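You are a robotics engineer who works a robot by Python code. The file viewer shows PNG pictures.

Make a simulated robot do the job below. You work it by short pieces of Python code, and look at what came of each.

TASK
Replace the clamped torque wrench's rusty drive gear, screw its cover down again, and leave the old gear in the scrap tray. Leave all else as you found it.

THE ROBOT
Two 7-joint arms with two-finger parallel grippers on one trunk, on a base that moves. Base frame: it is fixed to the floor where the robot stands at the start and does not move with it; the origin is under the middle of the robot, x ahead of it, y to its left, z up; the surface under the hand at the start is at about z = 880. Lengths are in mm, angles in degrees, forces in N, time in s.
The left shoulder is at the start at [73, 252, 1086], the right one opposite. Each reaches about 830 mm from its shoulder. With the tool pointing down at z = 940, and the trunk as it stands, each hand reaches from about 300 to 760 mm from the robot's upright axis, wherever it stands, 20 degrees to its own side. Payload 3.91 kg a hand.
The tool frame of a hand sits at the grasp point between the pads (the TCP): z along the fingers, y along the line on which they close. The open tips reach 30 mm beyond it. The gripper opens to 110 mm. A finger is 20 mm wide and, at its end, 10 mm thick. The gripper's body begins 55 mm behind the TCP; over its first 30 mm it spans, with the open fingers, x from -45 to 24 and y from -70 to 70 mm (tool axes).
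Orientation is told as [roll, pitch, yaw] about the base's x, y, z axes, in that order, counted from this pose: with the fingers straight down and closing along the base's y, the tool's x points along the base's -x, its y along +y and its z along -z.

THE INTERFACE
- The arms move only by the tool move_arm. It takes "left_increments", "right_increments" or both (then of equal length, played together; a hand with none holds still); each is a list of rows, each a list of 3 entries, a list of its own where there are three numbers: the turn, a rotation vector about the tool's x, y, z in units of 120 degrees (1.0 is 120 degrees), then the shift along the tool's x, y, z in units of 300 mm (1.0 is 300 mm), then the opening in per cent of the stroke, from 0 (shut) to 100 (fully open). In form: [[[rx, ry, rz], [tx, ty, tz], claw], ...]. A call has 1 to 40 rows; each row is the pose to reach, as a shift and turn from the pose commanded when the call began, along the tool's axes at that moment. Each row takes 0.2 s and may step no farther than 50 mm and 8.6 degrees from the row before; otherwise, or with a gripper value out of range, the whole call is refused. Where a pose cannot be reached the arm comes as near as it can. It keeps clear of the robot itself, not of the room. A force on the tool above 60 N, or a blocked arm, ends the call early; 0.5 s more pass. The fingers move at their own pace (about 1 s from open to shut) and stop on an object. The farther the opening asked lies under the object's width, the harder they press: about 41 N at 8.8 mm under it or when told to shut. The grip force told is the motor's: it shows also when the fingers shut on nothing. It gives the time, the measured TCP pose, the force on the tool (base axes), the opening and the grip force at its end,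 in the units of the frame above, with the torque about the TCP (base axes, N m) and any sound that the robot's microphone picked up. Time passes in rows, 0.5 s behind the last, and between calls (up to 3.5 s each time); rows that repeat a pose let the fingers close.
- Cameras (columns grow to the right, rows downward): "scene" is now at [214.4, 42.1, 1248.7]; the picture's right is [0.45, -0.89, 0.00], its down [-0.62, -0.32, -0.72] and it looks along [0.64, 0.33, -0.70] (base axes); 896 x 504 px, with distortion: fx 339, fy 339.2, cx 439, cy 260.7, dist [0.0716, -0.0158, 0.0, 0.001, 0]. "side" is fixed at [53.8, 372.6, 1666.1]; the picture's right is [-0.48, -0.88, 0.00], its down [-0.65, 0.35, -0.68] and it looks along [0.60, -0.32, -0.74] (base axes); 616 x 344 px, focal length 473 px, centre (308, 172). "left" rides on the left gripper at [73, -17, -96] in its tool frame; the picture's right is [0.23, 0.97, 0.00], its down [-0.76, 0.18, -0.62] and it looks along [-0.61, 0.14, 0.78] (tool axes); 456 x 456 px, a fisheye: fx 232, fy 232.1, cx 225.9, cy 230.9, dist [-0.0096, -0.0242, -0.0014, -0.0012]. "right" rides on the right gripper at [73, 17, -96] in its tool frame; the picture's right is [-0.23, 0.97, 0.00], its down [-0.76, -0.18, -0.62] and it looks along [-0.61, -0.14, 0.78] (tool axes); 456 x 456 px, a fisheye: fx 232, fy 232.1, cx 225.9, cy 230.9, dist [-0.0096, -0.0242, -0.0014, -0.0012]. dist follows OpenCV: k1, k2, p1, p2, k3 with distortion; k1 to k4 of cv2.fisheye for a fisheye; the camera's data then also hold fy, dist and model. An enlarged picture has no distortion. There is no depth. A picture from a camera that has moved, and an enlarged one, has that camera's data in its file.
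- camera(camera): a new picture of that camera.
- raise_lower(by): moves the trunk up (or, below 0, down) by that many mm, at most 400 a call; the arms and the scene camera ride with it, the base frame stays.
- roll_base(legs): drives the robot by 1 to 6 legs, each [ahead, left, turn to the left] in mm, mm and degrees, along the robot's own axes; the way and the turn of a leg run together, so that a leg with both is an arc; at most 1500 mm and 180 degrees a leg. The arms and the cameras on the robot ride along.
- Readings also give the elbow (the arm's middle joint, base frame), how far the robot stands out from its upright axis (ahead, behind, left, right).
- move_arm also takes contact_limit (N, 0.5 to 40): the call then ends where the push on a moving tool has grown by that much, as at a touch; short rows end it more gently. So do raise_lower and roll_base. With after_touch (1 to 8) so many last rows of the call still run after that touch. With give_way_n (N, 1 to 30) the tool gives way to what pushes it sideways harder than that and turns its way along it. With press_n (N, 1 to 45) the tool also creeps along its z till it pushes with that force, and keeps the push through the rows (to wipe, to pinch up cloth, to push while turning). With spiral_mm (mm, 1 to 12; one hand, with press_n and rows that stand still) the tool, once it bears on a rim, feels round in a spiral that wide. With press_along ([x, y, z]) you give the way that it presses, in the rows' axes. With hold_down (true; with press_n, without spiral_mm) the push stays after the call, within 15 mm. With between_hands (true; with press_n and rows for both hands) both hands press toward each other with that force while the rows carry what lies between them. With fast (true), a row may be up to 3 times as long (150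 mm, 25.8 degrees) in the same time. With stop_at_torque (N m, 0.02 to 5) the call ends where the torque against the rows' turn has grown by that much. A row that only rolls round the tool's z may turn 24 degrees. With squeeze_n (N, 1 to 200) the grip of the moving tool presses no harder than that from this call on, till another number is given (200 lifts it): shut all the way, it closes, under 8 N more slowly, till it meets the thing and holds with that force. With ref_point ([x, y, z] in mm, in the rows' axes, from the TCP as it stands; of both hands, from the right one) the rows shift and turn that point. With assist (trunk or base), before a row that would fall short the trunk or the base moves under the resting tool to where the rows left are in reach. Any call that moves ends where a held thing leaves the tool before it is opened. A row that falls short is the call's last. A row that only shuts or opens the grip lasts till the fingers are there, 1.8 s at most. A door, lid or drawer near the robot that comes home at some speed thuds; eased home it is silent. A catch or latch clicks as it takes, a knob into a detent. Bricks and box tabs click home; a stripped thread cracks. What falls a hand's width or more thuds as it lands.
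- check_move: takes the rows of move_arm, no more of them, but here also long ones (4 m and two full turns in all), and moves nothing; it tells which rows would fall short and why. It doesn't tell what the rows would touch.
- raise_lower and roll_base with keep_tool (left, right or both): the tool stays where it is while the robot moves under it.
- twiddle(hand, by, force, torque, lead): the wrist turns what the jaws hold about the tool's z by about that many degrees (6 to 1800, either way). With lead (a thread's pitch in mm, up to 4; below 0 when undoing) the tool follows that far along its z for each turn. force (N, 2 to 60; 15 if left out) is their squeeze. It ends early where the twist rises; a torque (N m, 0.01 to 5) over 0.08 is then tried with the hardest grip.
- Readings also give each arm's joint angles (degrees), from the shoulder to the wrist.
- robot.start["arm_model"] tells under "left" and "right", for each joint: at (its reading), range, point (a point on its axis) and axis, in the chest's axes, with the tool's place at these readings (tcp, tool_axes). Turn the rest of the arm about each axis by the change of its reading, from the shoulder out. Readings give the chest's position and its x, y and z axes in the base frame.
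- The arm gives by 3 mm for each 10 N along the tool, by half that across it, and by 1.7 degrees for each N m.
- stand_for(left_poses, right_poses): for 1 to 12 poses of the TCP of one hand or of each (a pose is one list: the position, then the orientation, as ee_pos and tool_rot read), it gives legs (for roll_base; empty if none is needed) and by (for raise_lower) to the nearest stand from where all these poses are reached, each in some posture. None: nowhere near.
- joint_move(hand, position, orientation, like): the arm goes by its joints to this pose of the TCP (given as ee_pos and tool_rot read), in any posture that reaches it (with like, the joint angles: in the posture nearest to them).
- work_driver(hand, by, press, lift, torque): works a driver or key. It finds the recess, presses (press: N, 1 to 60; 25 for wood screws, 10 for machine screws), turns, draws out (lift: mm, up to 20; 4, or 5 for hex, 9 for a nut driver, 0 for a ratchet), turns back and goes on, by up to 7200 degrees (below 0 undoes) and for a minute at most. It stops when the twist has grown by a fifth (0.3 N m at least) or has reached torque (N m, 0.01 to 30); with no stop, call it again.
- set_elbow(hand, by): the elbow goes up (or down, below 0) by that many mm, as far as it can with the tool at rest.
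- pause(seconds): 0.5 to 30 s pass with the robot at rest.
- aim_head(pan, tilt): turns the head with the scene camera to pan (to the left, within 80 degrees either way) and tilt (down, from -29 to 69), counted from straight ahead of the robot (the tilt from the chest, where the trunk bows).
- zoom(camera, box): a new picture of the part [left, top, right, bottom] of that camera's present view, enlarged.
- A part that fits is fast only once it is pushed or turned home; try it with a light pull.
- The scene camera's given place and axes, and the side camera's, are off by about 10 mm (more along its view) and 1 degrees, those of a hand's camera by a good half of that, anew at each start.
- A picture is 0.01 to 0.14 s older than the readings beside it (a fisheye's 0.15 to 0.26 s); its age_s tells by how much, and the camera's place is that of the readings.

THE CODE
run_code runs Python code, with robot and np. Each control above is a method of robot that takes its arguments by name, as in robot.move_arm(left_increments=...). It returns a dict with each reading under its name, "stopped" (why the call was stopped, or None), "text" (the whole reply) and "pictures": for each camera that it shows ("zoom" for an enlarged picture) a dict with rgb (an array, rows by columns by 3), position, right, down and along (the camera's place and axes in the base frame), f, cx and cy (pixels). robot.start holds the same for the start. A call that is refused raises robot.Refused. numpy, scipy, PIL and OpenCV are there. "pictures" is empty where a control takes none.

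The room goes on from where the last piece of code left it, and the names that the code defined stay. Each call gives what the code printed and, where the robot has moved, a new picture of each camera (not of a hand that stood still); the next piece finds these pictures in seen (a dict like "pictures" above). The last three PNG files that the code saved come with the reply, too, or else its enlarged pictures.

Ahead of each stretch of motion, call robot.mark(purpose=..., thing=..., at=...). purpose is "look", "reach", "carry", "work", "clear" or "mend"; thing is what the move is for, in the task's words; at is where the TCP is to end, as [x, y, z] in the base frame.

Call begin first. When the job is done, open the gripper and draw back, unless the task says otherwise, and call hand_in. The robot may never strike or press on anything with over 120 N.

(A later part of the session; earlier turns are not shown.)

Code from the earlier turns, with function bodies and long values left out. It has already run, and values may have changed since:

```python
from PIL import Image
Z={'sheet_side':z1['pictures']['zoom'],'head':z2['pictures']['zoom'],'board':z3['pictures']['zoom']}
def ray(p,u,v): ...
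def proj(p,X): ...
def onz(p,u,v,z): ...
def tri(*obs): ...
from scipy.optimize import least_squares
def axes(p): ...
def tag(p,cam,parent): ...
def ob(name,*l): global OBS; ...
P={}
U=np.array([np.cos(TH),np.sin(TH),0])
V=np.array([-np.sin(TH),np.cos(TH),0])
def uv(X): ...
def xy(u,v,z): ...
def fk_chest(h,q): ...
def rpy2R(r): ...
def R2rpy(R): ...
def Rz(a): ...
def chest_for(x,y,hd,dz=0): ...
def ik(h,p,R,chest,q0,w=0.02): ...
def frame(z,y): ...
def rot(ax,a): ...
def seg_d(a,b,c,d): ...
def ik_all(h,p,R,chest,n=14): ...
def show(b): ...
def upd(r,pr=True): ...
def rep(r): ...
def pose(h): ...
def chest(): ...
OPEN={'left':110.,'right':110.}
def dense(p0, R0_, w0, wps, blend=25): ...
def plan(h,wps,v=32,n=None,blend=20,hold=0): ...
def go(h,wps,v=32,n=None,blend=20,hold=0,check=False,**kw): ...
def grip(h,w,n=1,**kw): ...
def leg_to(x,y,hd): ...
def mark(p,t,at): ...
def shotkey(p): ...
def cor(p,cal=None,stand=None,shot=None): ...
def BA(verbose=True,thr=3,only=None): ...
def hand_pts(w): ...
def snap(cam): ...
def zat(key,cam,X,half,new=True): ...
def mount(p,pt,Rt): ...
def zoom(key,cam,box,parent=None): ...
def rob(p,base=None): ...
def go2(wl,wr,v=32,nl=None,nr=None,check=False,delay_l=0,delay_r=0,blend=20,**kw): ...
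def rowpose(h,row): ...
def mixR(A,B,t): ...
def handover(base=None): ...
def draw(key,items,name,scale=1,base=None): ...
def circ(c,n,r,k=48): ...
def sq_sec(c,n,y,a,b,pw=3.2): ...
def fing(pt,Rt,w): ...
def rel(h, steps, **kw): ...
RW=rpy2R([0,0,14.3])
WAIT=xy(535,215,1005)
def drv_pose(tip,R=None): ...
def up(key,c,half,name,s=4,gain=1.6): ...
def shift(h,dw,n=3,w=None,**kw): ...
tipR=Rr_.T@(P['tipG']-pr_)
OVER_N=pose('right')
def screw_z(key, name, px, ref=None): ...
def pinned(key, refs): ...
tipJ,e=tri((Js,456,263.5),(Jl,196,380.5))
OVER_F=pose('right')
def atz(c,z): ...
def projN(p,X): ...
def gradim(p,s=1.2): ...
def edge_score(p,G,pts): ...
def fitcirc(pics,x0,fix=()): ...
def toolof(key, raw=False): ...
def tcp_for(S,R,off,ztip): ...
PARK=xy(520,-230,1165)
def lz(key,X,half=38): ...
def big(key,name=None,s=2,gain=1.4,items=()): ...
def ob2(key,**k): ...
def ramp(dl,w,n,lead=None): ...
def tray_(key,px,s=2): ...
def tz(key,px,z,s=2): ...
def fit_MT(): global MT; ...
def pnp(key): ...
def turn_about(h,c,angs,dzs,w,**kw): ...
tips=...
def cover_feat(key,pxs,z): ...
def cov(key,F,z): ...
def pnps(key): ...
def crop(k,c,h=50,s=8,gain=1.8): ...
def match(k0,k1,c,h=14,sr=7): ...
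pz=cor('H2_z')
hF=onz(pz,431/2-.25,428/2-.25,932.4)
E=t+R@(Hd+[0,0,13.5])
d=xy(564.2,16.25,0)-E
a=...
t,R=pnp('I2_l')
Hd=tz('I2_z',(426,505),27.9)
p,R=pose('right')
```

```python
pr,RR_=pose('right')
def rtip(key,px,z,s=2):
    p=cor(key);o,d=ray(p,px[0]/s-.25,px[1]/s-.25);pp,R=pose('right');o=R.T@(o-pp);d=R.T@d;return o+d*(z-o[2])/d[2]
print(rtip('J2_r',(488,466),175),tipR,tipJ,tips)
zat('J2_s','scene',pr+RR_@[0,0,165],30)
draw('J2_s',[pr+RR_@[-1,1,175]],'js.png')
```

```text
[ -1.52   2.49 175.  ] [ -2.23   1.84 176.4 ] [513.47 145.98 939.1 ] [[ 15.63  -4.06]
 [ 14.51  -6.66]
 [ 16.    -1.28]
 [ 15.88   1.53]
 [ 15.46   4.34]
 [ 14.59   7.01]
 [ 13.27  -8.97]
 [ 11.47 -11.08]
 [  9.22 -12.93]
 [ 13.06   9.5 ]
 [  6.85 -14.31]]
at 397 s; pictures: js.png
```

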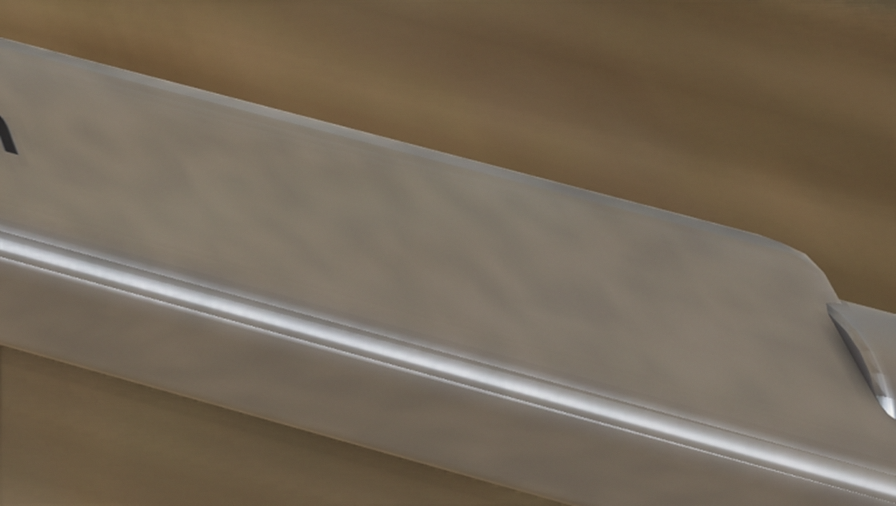

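```python
p,R=pose('left');pr,RR_=pose('right')
R14=rpy2R([0,0,14.3])
tg=xy(532.9,16.5,950)-R14@np.array([-1.5,2.3,175])+np.array([0,1,0]);print(tg)
WL=[(p+[0,0,36],R,14.5),(xy(552,110,1012),mixR(R,RW,.5),20),(WAIT,RW,30)]
WR=[(xy(526,-90,1150),R14),(tg+[0,0,14]-6*V,R14),(tg,R14)]
L_,R_=go2(WL,WR,v=28,check=True,delay_r=4,blend=10)
print(len(L_))
```

```text
[ 511.43  146.02 1125.  ]
16 every row is in reach
16
at 397 s; pictures: scene, side
```

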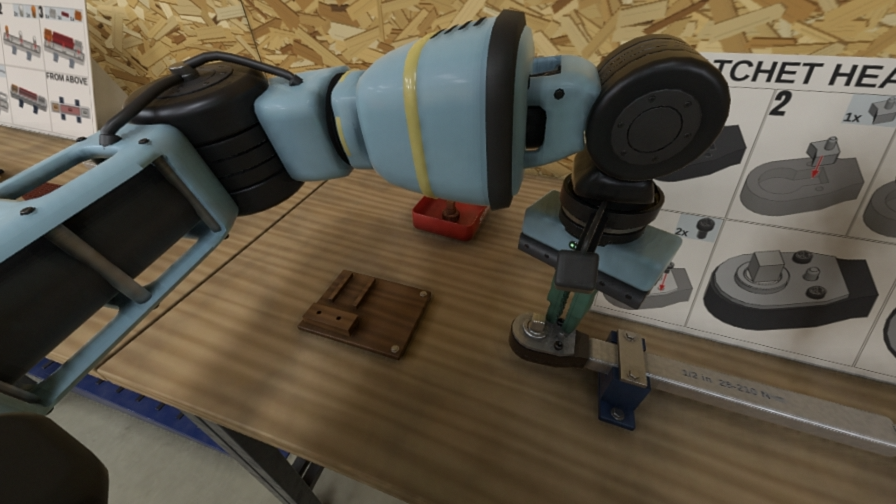

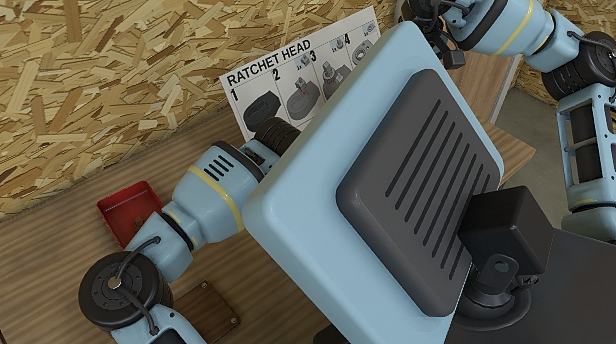

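```python
p,R=pose('left')
mark('clear','far cover screw',WAIT)
grip('left',14.5)
mark('reach','near cover screw (with the screwdriver)',tg)
L_=plan('left',WL,28,None,10);R_=plan('right',WR,28,None,10)
R_=[[[0,0,0],[0,0,0],0]]*4+R_;n=max(len(L_),len(R_))+2;L_+=[L_[-1]]*(n-len(L_));R_+=[R_[-1]]*(n-len(R_))
upd(robot.move_arm(left_increments=L_,right_increments=R_));OPEN['left']=30
zat('K2_s','scene',P['sN']+[0,0,8],42);zat('K2_l','left',P['sN']+[0,0,8]+10*U,30);zat('K2_r','right',P['sN']+[0,0,8]+10*U,30)
Image.fromarray(Z['K2_s']['rgb']).save('us.png');big('K2_l',items=[P['pin'],P['sN']+[0,0,3.5],P['sF']+[0,0,3.5]]);big('K2_r',items=[P['pin'],P['sN']+[0,0,3.5],P['sF']+[0,0,3.5]])
```

```text
t 397.8 stopped: None
  left [543.5, 153.5, 967.2] uv [564.57  14.5  967.2 ] [-0.3, -0.1, -10.5] F [0.2, -0.2, -0.2] T [0.01, 0.03, -0.03] w 14.8 0.1 q [127.1, 17.6, -84.4, 94.8, 96.4, -96.5, 60.7]
  right [562.3, -94.3, 1163.2] uv [ 521.59 -230.27 1163.2 ] [-0.1, -0.2, 14.4] F [-0.7, 0.0, -0.8] T [0.0, -0.03, -0.01] w 29.8 41.1 q [151.6, 39.3, -84.8, 91.4, -64.4, 112.8, -129.1]
  > left joints allow a turn about the tool's z of: [230.0, -110.0]
t 401.6 stopped: None
  left [464.7, 342.9, 1005.5] uv [ 535.   217.5 1005.5] [0.2, 0.0, 14.1] F [0.0, -0.6, 0.1] T [0.01, -0.02, 0.02] w 29.3 0.0 q [129.8, 51.4, -79.2, 118.2, 103.4, -103.0, 76.3]
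  right [509.6, 146.9, 1126.3] uv [ 530.09   16.48 1126.3 ] [-0.2, -0.2, 14.4] F [0.1, 0.3, -1.2] T [0.01, 0.0, 0.0] w 29.8 41.2 q [149.8, 6.0, -85.9, 79.9, -62.9, 101.3, -109.9]
  > left joints allow a turn about the tool's z of: [250.0, -100.0]
  > right joints allow a turn about the tool's z of: [290.0, -60.0]
at 402 s; pictures: scene, right, left, side, us.png, K2_l.png, K2_r.png
```

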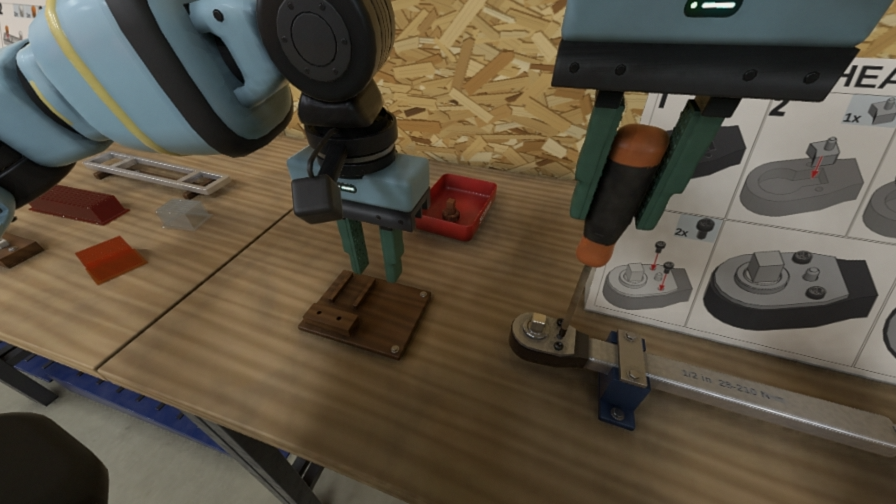

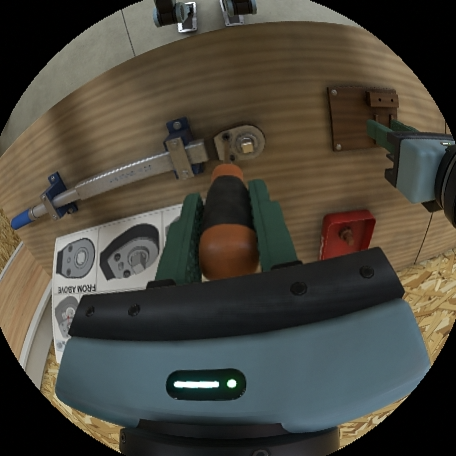

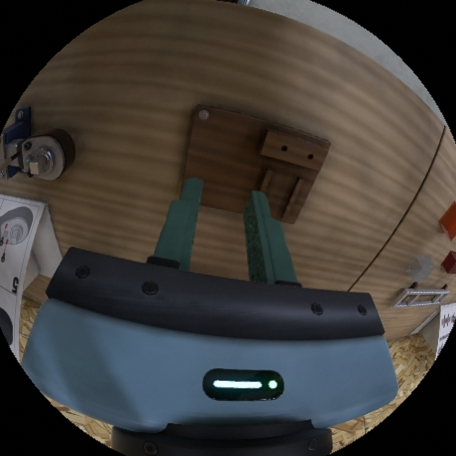

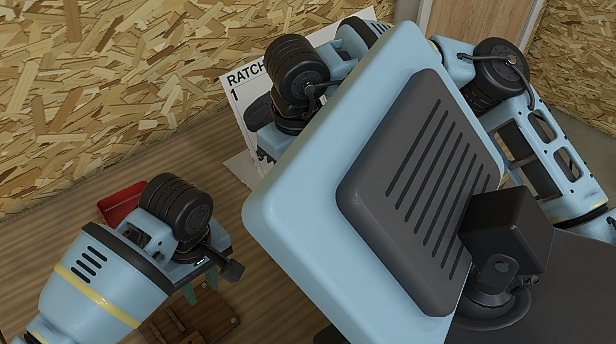

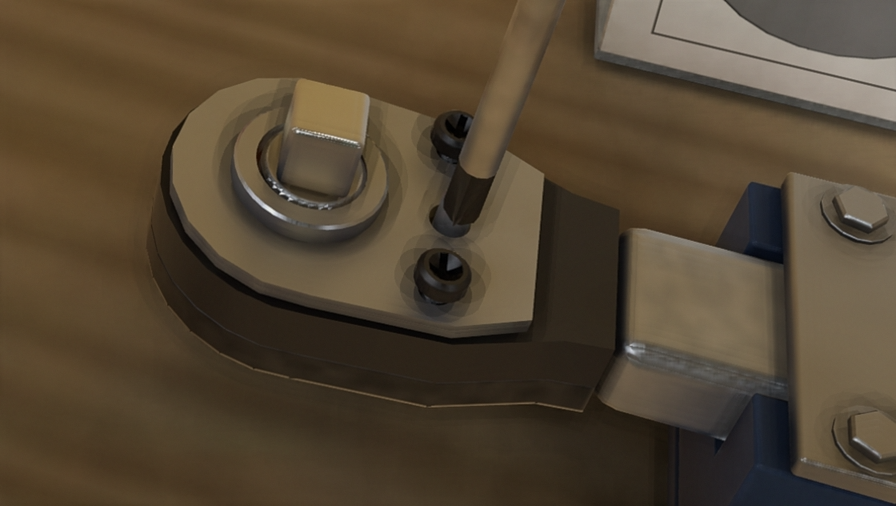

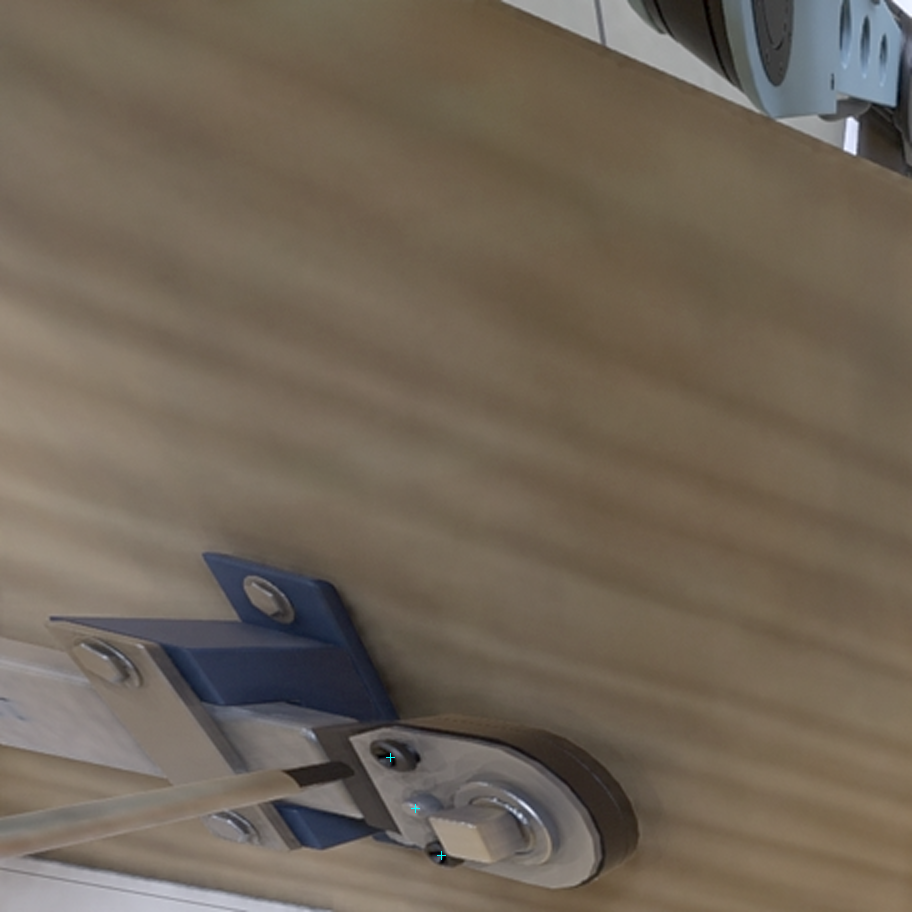

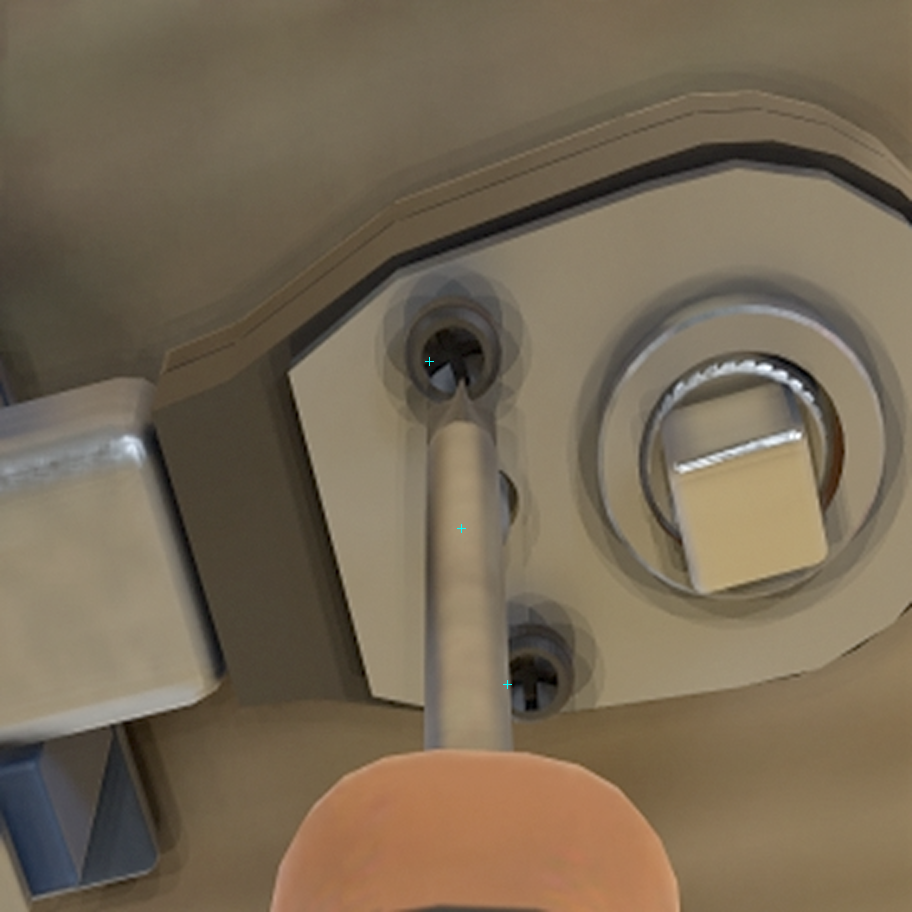

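```python
P['sN2']=xy(532.95,16.5,939.5)
zat('K2_s2','scene',P['sN']+[0,0,11],16)
big('K2_s2',s=1,gain=2);up('K2_l',(185,380),40,'k.png',s=8,gain=1.8)
```

```text
k.png origin 145 340 scale 8
at 402 s; pictures: K2_s2.png, k.png
```

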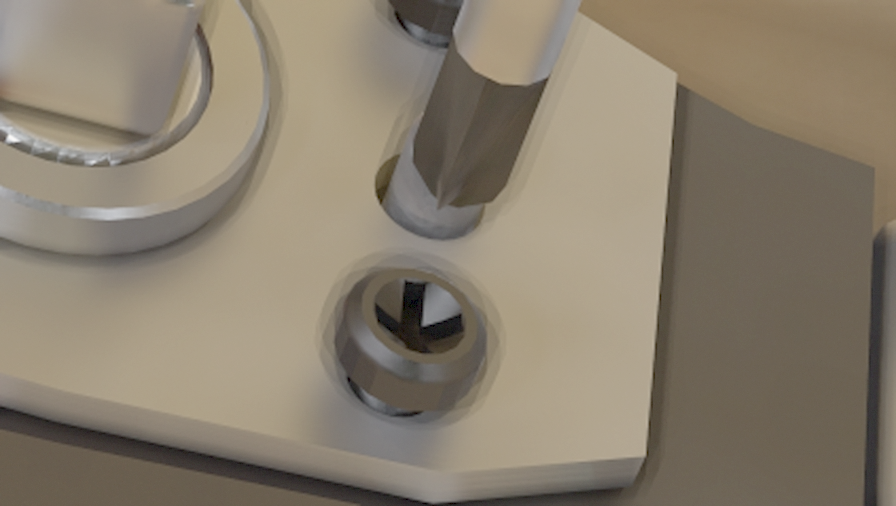

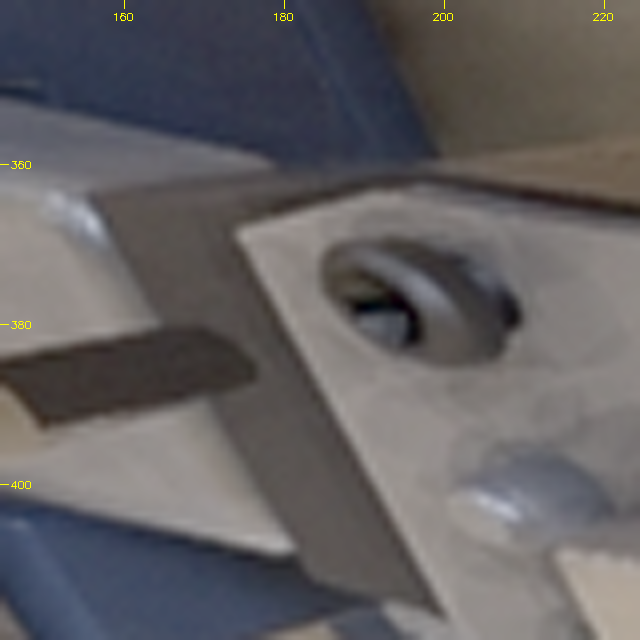

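```python
def tri3(lst):
    A=np.zeros((3,3));b=np.zeros(3);rs=[]
    for p,px in lst:
        o,d=ray(p,*px);d=d/np.linalg.norm(d);M=np.eye(3)-np.outer(d,d);A+=M;b+=M@o;rs.append((o,M))
    X=np.linalg.solve(A,b);return X,[round(float(np.linalg.norm(M@(X-o))),2) for o,M in rs]
ps=pinned('K2_s2',[('sN2',(419,316))]);pl=pinned('K2_l',[('sN2',(191.5,377))]);pr_=pinned('K2_r',[('sN2',(454/2-.25,358/2-.25))])
X,e=tri3([(ps,(439,210)),(pl,(176.5,386.5)),(pr_,(463/2-.25,378/2-.25))]);print(uv(X),e)
X2,e=tri3([(ps,(439,210)),(pl,(176.5,386.5))]);print(uv(X2),e)
pp,R=pose('right');print(R.T@(X-pp))
```

```text
[533.62  17.72 950.45] [0.46, 2.16, 1.73]
[535.19  17.17 949.57] [1.17, 1.17]
[ -2.91   1.85 175.85]
at 402 s; pictures: none, as the robot has not moved
```

```python
def axisfit(lst,z0=950,fixdir=None):
    def res(x):
        X=xy(x[0],x[1],z0);a=xy(x[2],x[3],1.) if fixdir is None else fixdir;out=[]
        for p,px in lst:
            o,d=ray(p,*px);n=np.cross(d,a);out.append((X-o)@n/np.linalg.norm(n))
        return np.r_[out,x[2]*3,x[3]*3]
    s=least_squares(res,[533,16,0,0]);return s.x,np.round(s.fun,2)
lst=[(ps,(501.5,57.5)),(ps,(459.5,167.5)),(pl,(147.3,388.5)),(pl,(0,418)),(pr_,(462.5/2-.25,220)),(pr_,(469/2-.25,370))]
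print(axisfit(lst))
X,e=tri3([(ps,(439,210)),(pr_,(463/2-.25,378/2-.25))]);print(uv(X),e)
```

```text
(array([534.06,  17.19,   0.01,  -0.  ]), array([ 0.14,  0.08,  0.01,  0.  , -0.22, -0.  ,  0.02, -0.  ]))
[531.24  17.91 952.69] [0.15, 0.15]
at 402 s; pictures: none, as the robot has not moved
```

```python
p,R=pose('right');d=-1.0*U-0.6*V+np.array([0,0,-5.])
mark('work','near cover screw',p+d+[0,0,-10])
shift('right',d,n=2)
zat('L2_s','scene',P['sN']+[0,0,11],16);zat('L2_r','right',P['sN']+[0,0,8]+10*U,30)
big('L2_s',s=1,gain=2);big('L2_r')
```

```text
t 402.2 stopped: None
  left [464.7, 342.8, 1005.6] uv [ 534.97  217.4  1005.6 ] [0.2, 0.0, 14.2] F [-0.3, 0.4, -0.4] T [0.0, 0.01, -0.02] w 29.3 0.1 q [129.8, 51.4, -79.2, 118.2, 103.4, -103.0, 76.2]
  right [510.0, 146.5, 1120.0] uv [ 530.38   15.99 1120.  ] [-0.1, -0.2, 14.3] F [0.3, -0.1, 0.1] T [-0.02, -0.01, 0.0] w 29.8 40.8 q [149.3, 6.5, -86.1, 81.0, -63.2, 100.7, -109.5]
  > right joints allow a turn about the tool's z of: [290.0, -60.0]
at 402 s; pictures: scene, right, side, L2_s.png, L2_r.png
```

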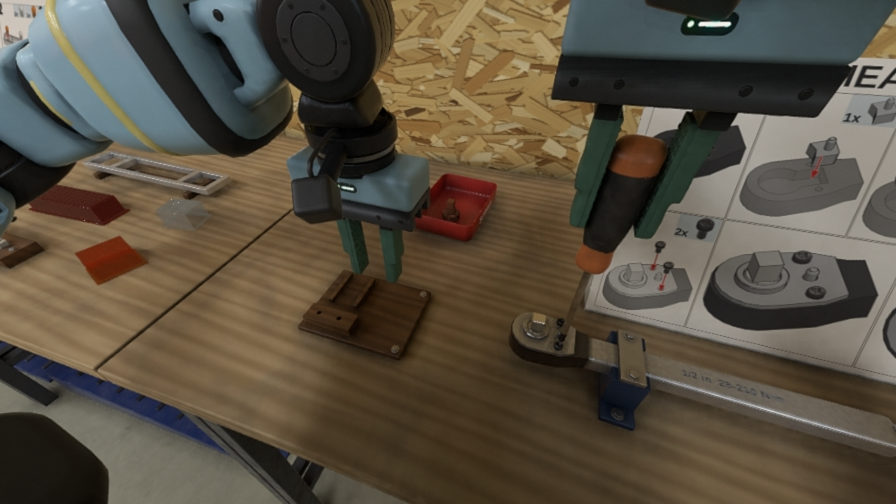

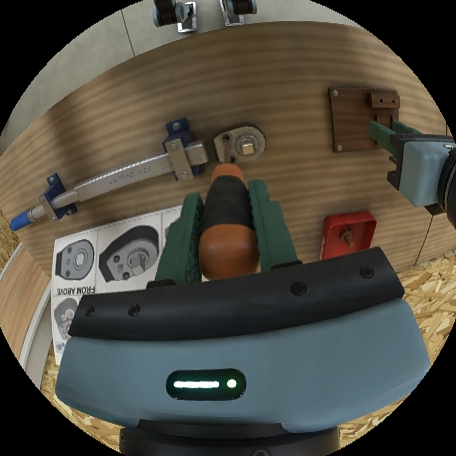

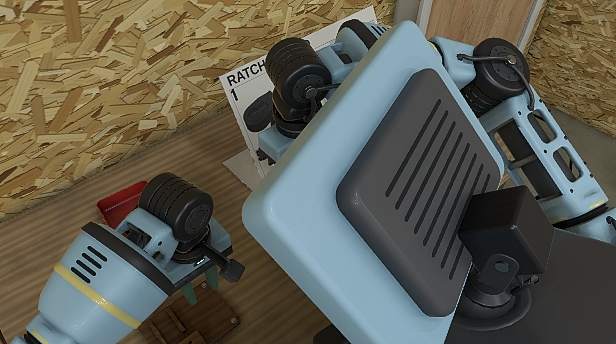

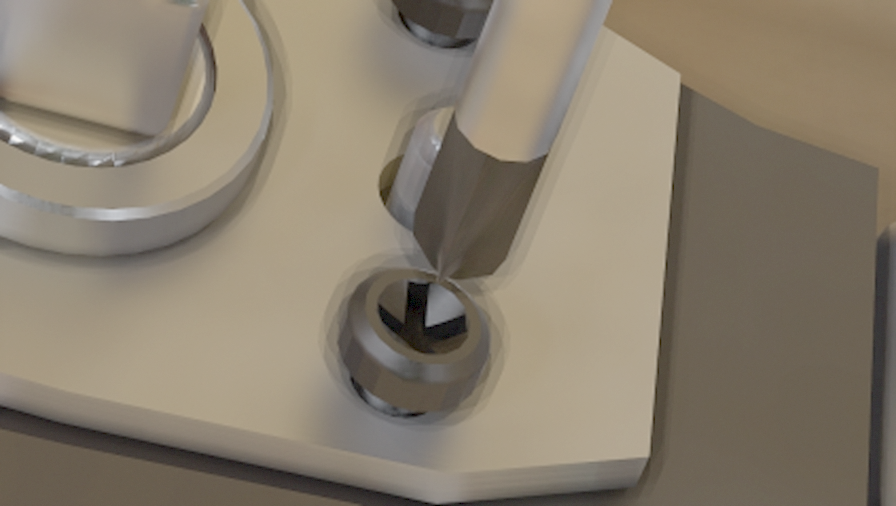

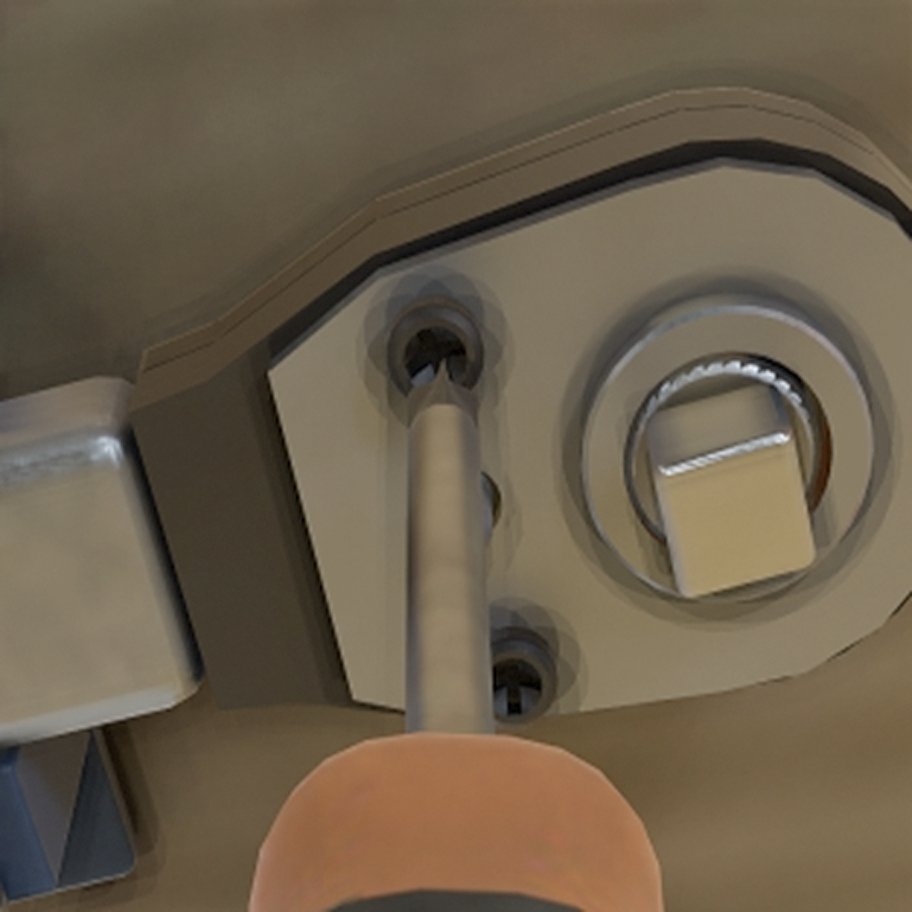

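```python
ps=pinned('L2_s',[('sN2',(423,316))]);pr_=pinned('L2_r',[('sN2',(435/2-.25,356/2-.25))])
X,e=tri3([(ps,(440,277)),(pr_,(442/2-.25,360/2-.25))]);A_=uv(X)+[2.82,-0.72,-2.7];print(A_,e)
if np.hypot(A_[0]-532.95,A_[1]-16.5)<1.6 and 942<A_[2]<949:
    OVER_N2=pose('right')
    r=upd(robot.work_driver(hand='right',by=2400,press=10,lift=4))
    zat('M2_s','scene',P['sN']+[0,0,8],42);Image.fromarray(Z['M2_s']['rgb']).save('us.png')
```

```text
[534.47  16.32 942.93] [0.34, 0.34]
t 459.7 stopped: None
  left [466.0, 342.2, 1006.6] uv [ 536.08  216.5  1006.6 ] [0.2, 0.0, 14.1] F [-0.3, 0.7, 0.1] T [0.01, -0.01, -0.01] w 29.3 0.1 q [129.5, 51.4, -79.3, 118.2, 103.2, -102.8, 76.1]
  right [511.9, 146.8, 1114.2] uv [ 532.3    15.81 1114.2 ] [0.0, 0.7, 126.4] F [-0.5, -0.3, -1.3] T [-0.01, -0.01, -0.03] w 29.9 40.8 q [170.4, 1.7, -116.7, 81.1, -37.2, 81.7, 123.0]
  > turned: 1008.0
at 460 s; pictures: scene, right, side, us.png
```

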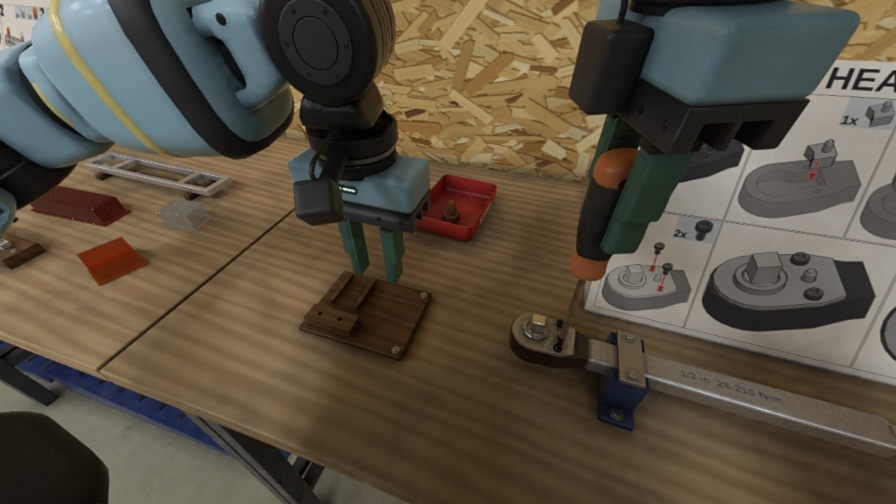

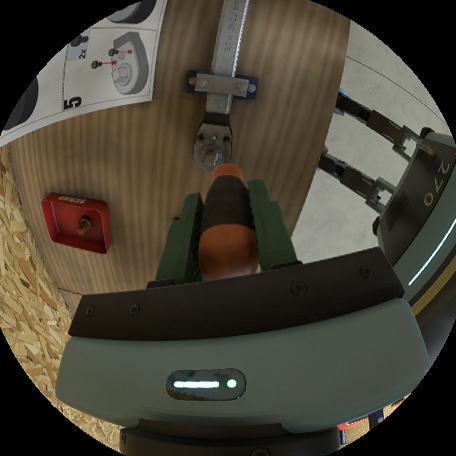

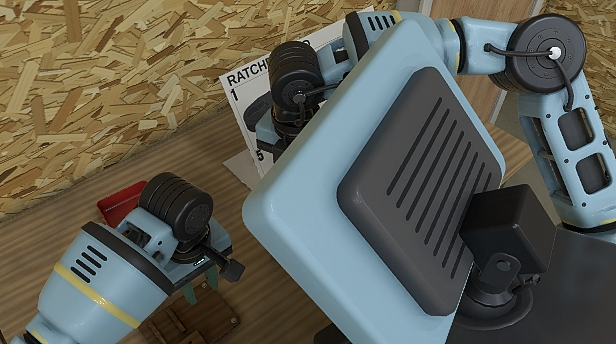

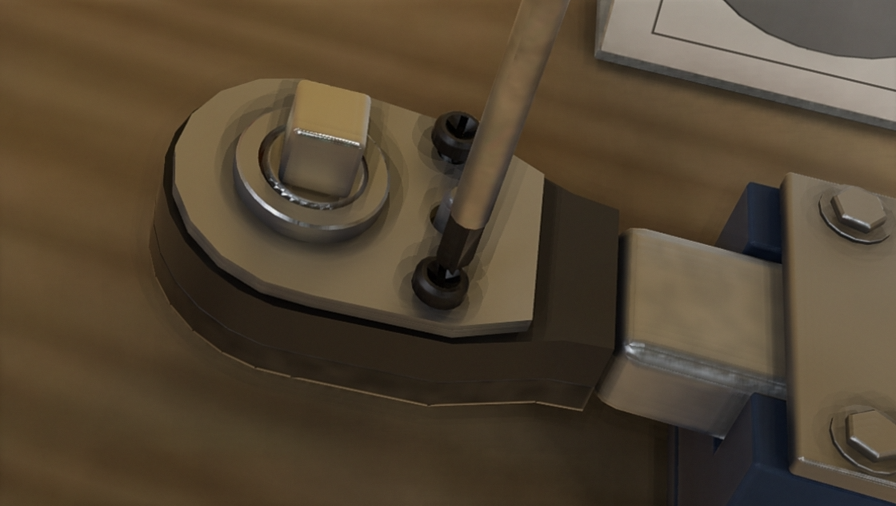

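```python
r=upd(robot.work_driver(hand='right',by=1400,press=10,lift=4))
zat('N2_s','scene',P['sN']+[0,0,8],42);Image.fromarray(Z['N2_s']['rgb']).save('us.png')
zat('N2_s2','scene',P['sN']+[0,0,6],16);big('N2_s2',s=1,gain=2)
```

```text
t 483.0 stopped: the twist has grown
  left [466.0, 342.2, 1006.5] uv [ 536.08  216.5  1006.5 ] [0.2, 0.0, 14.2] F [-0.6, 0.3, 0.0] T [-0.03, -0.01, -0.02] w 29.3 0.1 q [129.6, 51.4, -79.2, 118.2, 103.3, -102.9, 76.2]
  right [512.6, 145.9, 1109.6] uv [ 532.75   14.77 1109.6 ] [-0.2, 0.6, 174.7] F [-0.6, 1.4, -0.4] T [-0.1, 0.03, 0.02] w 29.4 40.8 q [166.8, 3.9, -111.7, 82.4, -42.7, 82.9, 78.5]
  > turned: 478.0
  > stopped: the twist has grown
at 483 s; pictures: scene, right, side, us.png, N2_s2.png
```

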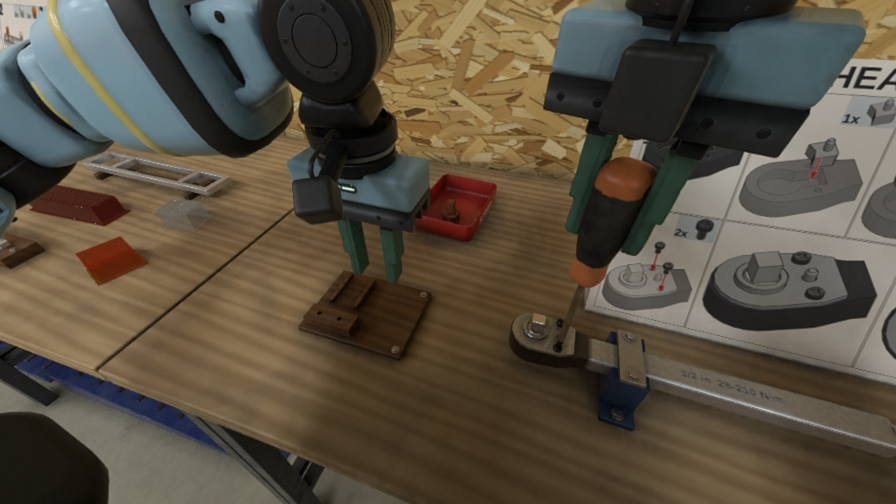

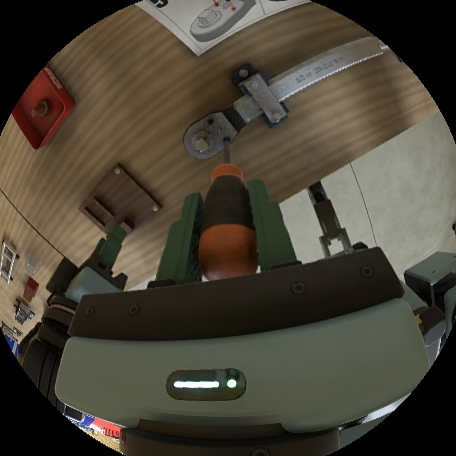

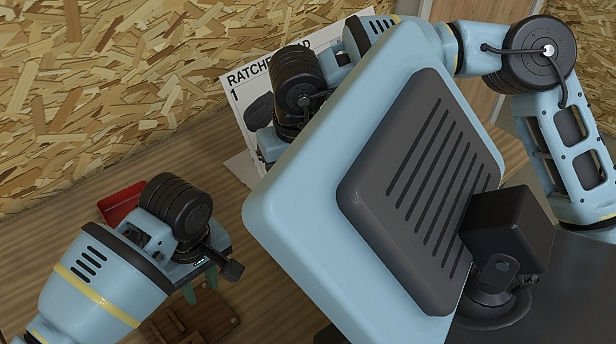

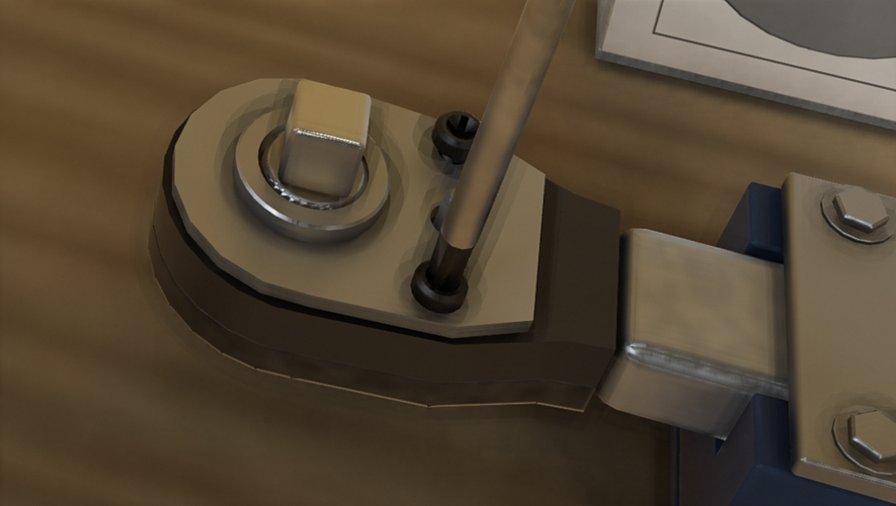

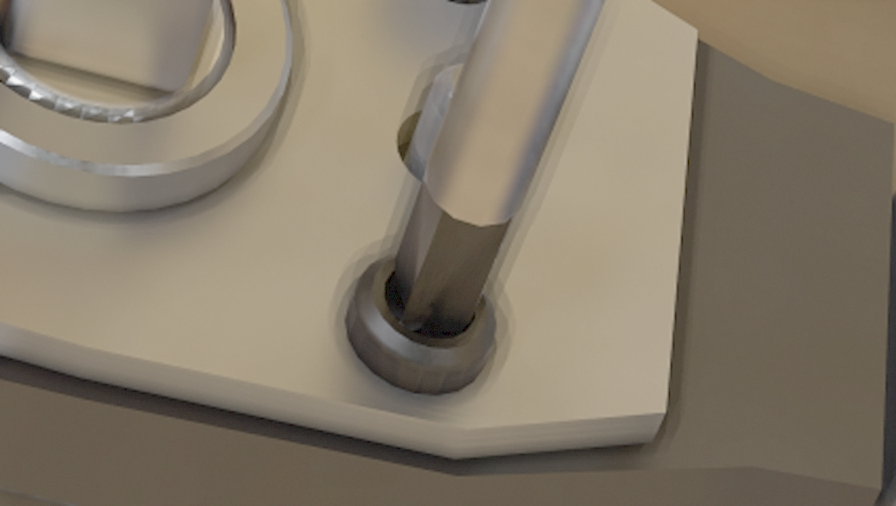

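```python
p,R=pose('right');tip=R.T@(xy(532.95,16.5,933.5)-p);print('tip in tool',tip)
zat('O2_r0','right',P['sN']+[0,0,3],14)
mark('work','near cover screw',p)
angs=[0,0,0,2,4,6,8,10,12,14,16,18]
rows=[[[0,0,a/120],[0,0,0],0] for a in angs]
r=upd(robot.move_arm(right_increments=rows,press_n=15,stop_at_torque=0.45,ref_point=[-1.5,2.3,175]))
zat('O2_s2','scene',P['sN']+[0,0,6],16);big('O2_s2',s=1,gain=2);zat('O2_r','right',P['sN']+[0,0,3],14);big('O2_r0',gain=2);big('O2_r',gain=2)
```

```text
tip in tool [ -2.24  -1.08 176.09]
t 486.8 stopped: None
  left [464.4, 340.9, 1006.4] uv [ 534.21  215.63 1006.4 ] [0.2, -0.1, 14.2] F [-0.2, -0.5, 0.3] T [0.0, -0.01, -0.01] w 29.3 0.0 q [129.6, 51.4, -79.2, 118.2, 103.3, -102.9, 76.2]
  right [512.5, 147.1, 1109.1] uv [ 532.95   15.96 1109.1 ] [-0.6, 0.7, 157.5] F [-0.2, 0.0, 15.0] T [-0.09, 0.04, 0.4] w 29.3 41.4 q [168.8, 3.0, -114.7, 82.4, -40.0, 81.2, 93.9]
  > right joints allow a turn about the tool's z of: [70.0, -280.0]
at 487 s; pictures: scene, right, side, O2_s2.png, O2_r0.png, O2_r.png
```

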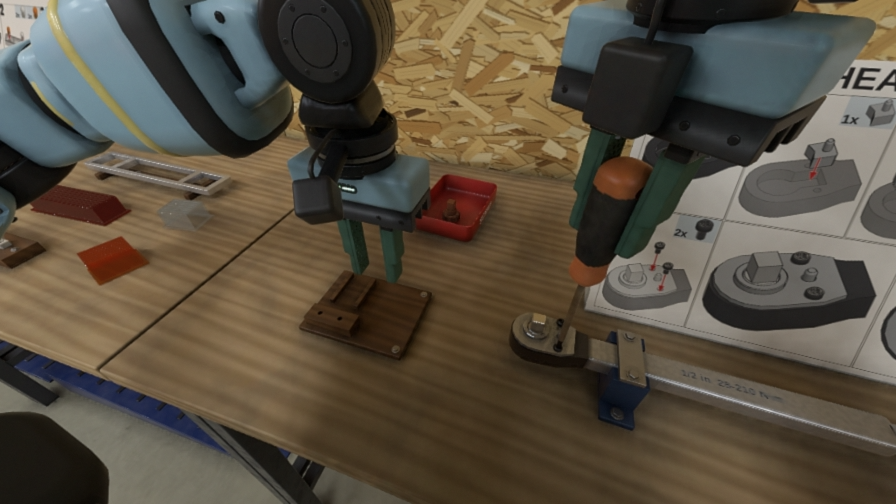

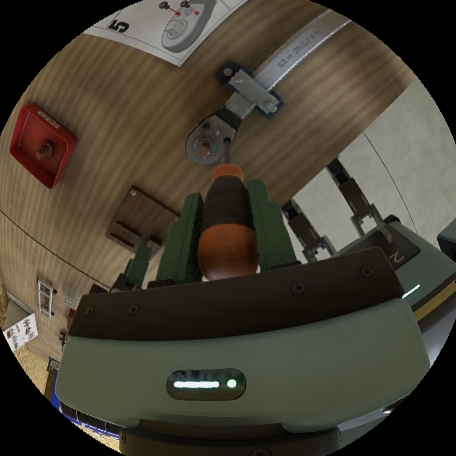

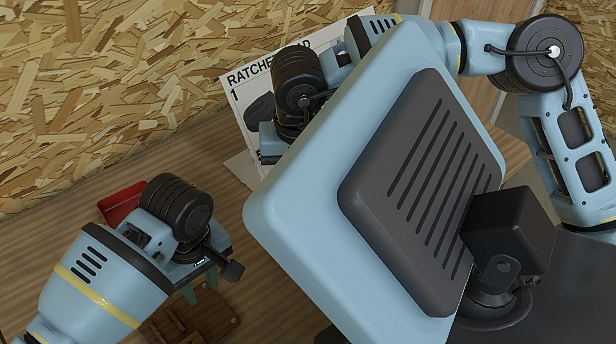

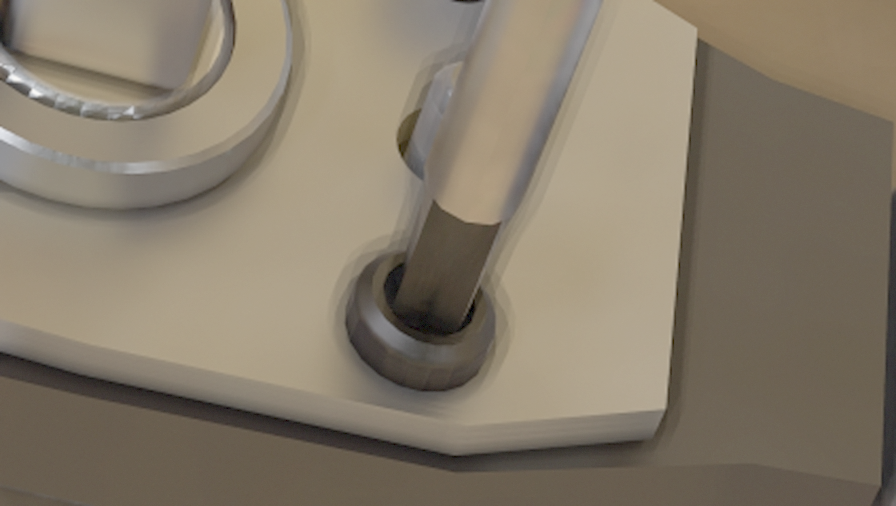

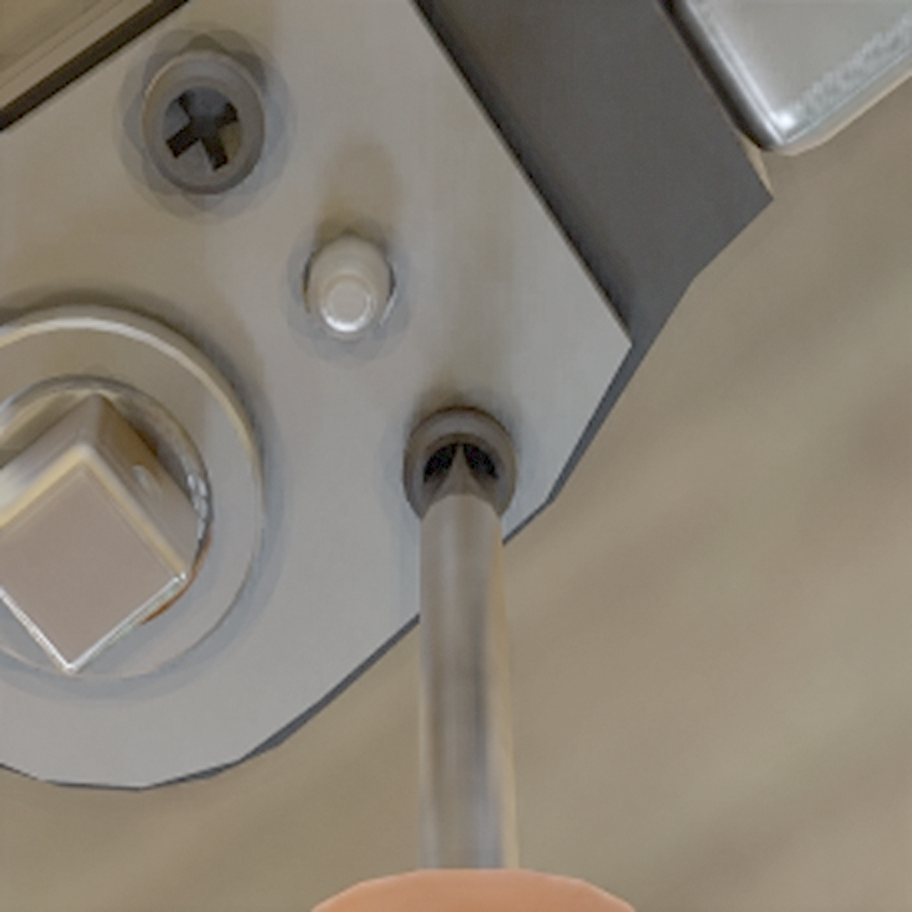

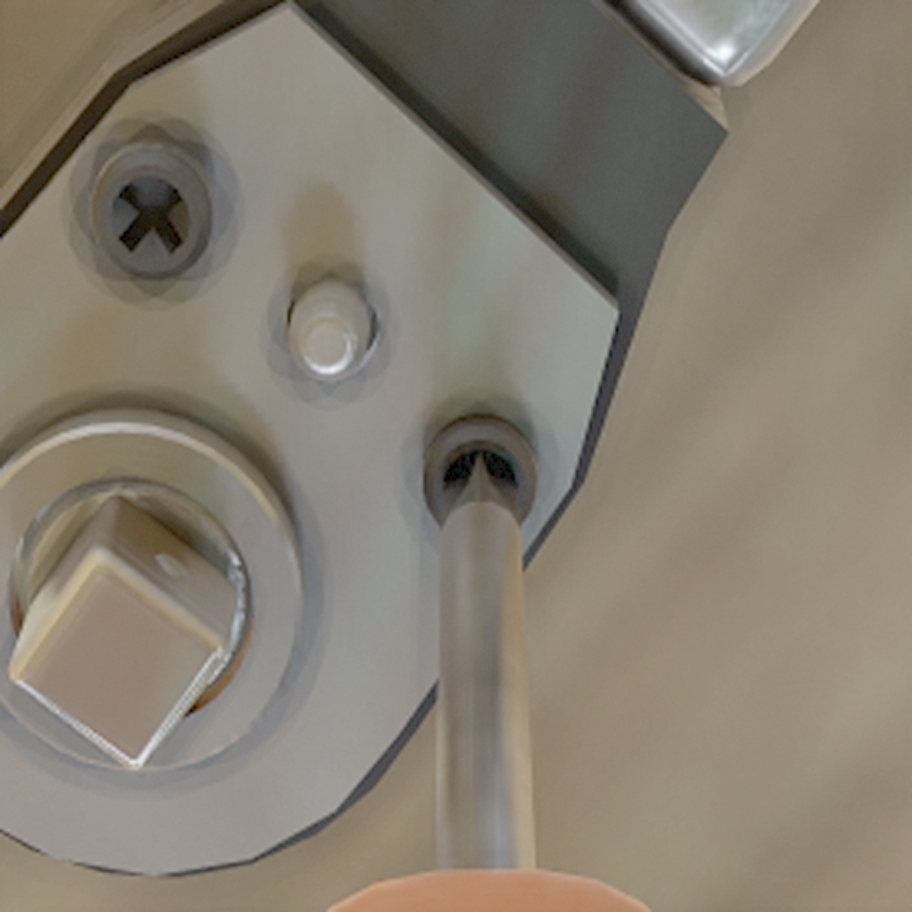

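```python
p,R=pose('right');tipT=R.T@(xy(532.95,16.5,933.3)-p);print(tipT)
mark('reach','far cover screw (with the screwdriver)',p+31.3*U+[0,0,12])
upd(robot.move_arm(right_increments=[[[0,0,-5/120],[0,0,-1/300],0],[[0,0,-8/120],[0,0,-5/300],0],[[0,0,-8/120],[0,0,-9/300],0]],ref_point=[-1.5,2.3,175]))
p,R=pose('right');Rn=rpy2R([0,0,194.3-360])
tg=xy(564.3,16.3,945.5)-Rn@tipT
go('right',[(p+[0,0,7],mixR(R,Rn,.2)),(tg+[0,0,4]-4*U,mixR(R,Rn,.9)),(tg,Rn)],n=6,blend=6,hold=2)
zat('P2_s','scene',P['sN']+[0,0,8],42);Image.fromarray(Z['P2_s']['rgb']).save('us.png')
zat('P2_s2','scene',P['sF']+[0,0,11],16);big('P2_s2',s=1,gain=2);zat('P2_r','right',P['sF']+[0,0,5]-8*U,22);big('P2_r',gain=2)
zat('P2_l','left',P['sF']+[0,0,8],30)
```

```text
[ -2.48   1.41 175.78]
t 487.9 stopped: None
  left [465.1, 342.5, 1006.9] uv [ 535.29  217.01 1006.9 ] [0.2, 0.0, 14.2] F [0.2, -1.6, -0.6] T [0.0, 0.01, 0.0] w 29.3 0.1 q [129.6, 51.4, -79.2, 118.2, 103.3, -102.9, 76.2]
  right [511.0, 146.4, 1111.1] uv [ 531.33   15.65 1111.1 ] [-0.5, 0.7, 164.4] F [0.6, 0.4, -0.9] T [0.03, -0.01, -0.01] w 29.3 41.5 q [163.6, 5.1, -107.0, 82.4, -47.1, 85.8, 91.4]
  > right joints allow a turn about the tool's z of: [80.0, -270.0]
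t 489.6 stopped: None
  left [465.1, 342.6, 1006.8] uv [ 535.31  217.11 1006.8 ] [0.2, 0.0, 14.1] F [1.0, -0.1, 0.7] T [-0.02, 0.01, 0.01] w 29.3 0.1 q [129.6, 51.4, -79.3, 118.2, 103.2, -102.8, 76.2]
  right [545.4, 157.9, 1122.3] uv [ 567.5    18.29 1122.3 ] [0.1, -0.1, -165.6] F [-0.3, 0.3, -1.8] T [0.02, 0.03, -0.01] w 29.3 41.0 q [153.7, 2.6, -96.3, 70.6, -57.6, 96.7, 60.4]
  > right joints allow a turn about the tool's z of: [120.0, -240.0]
at 490 s; pictures: scene, right, side, us.png, P2_s2.png, P2_r.png
```

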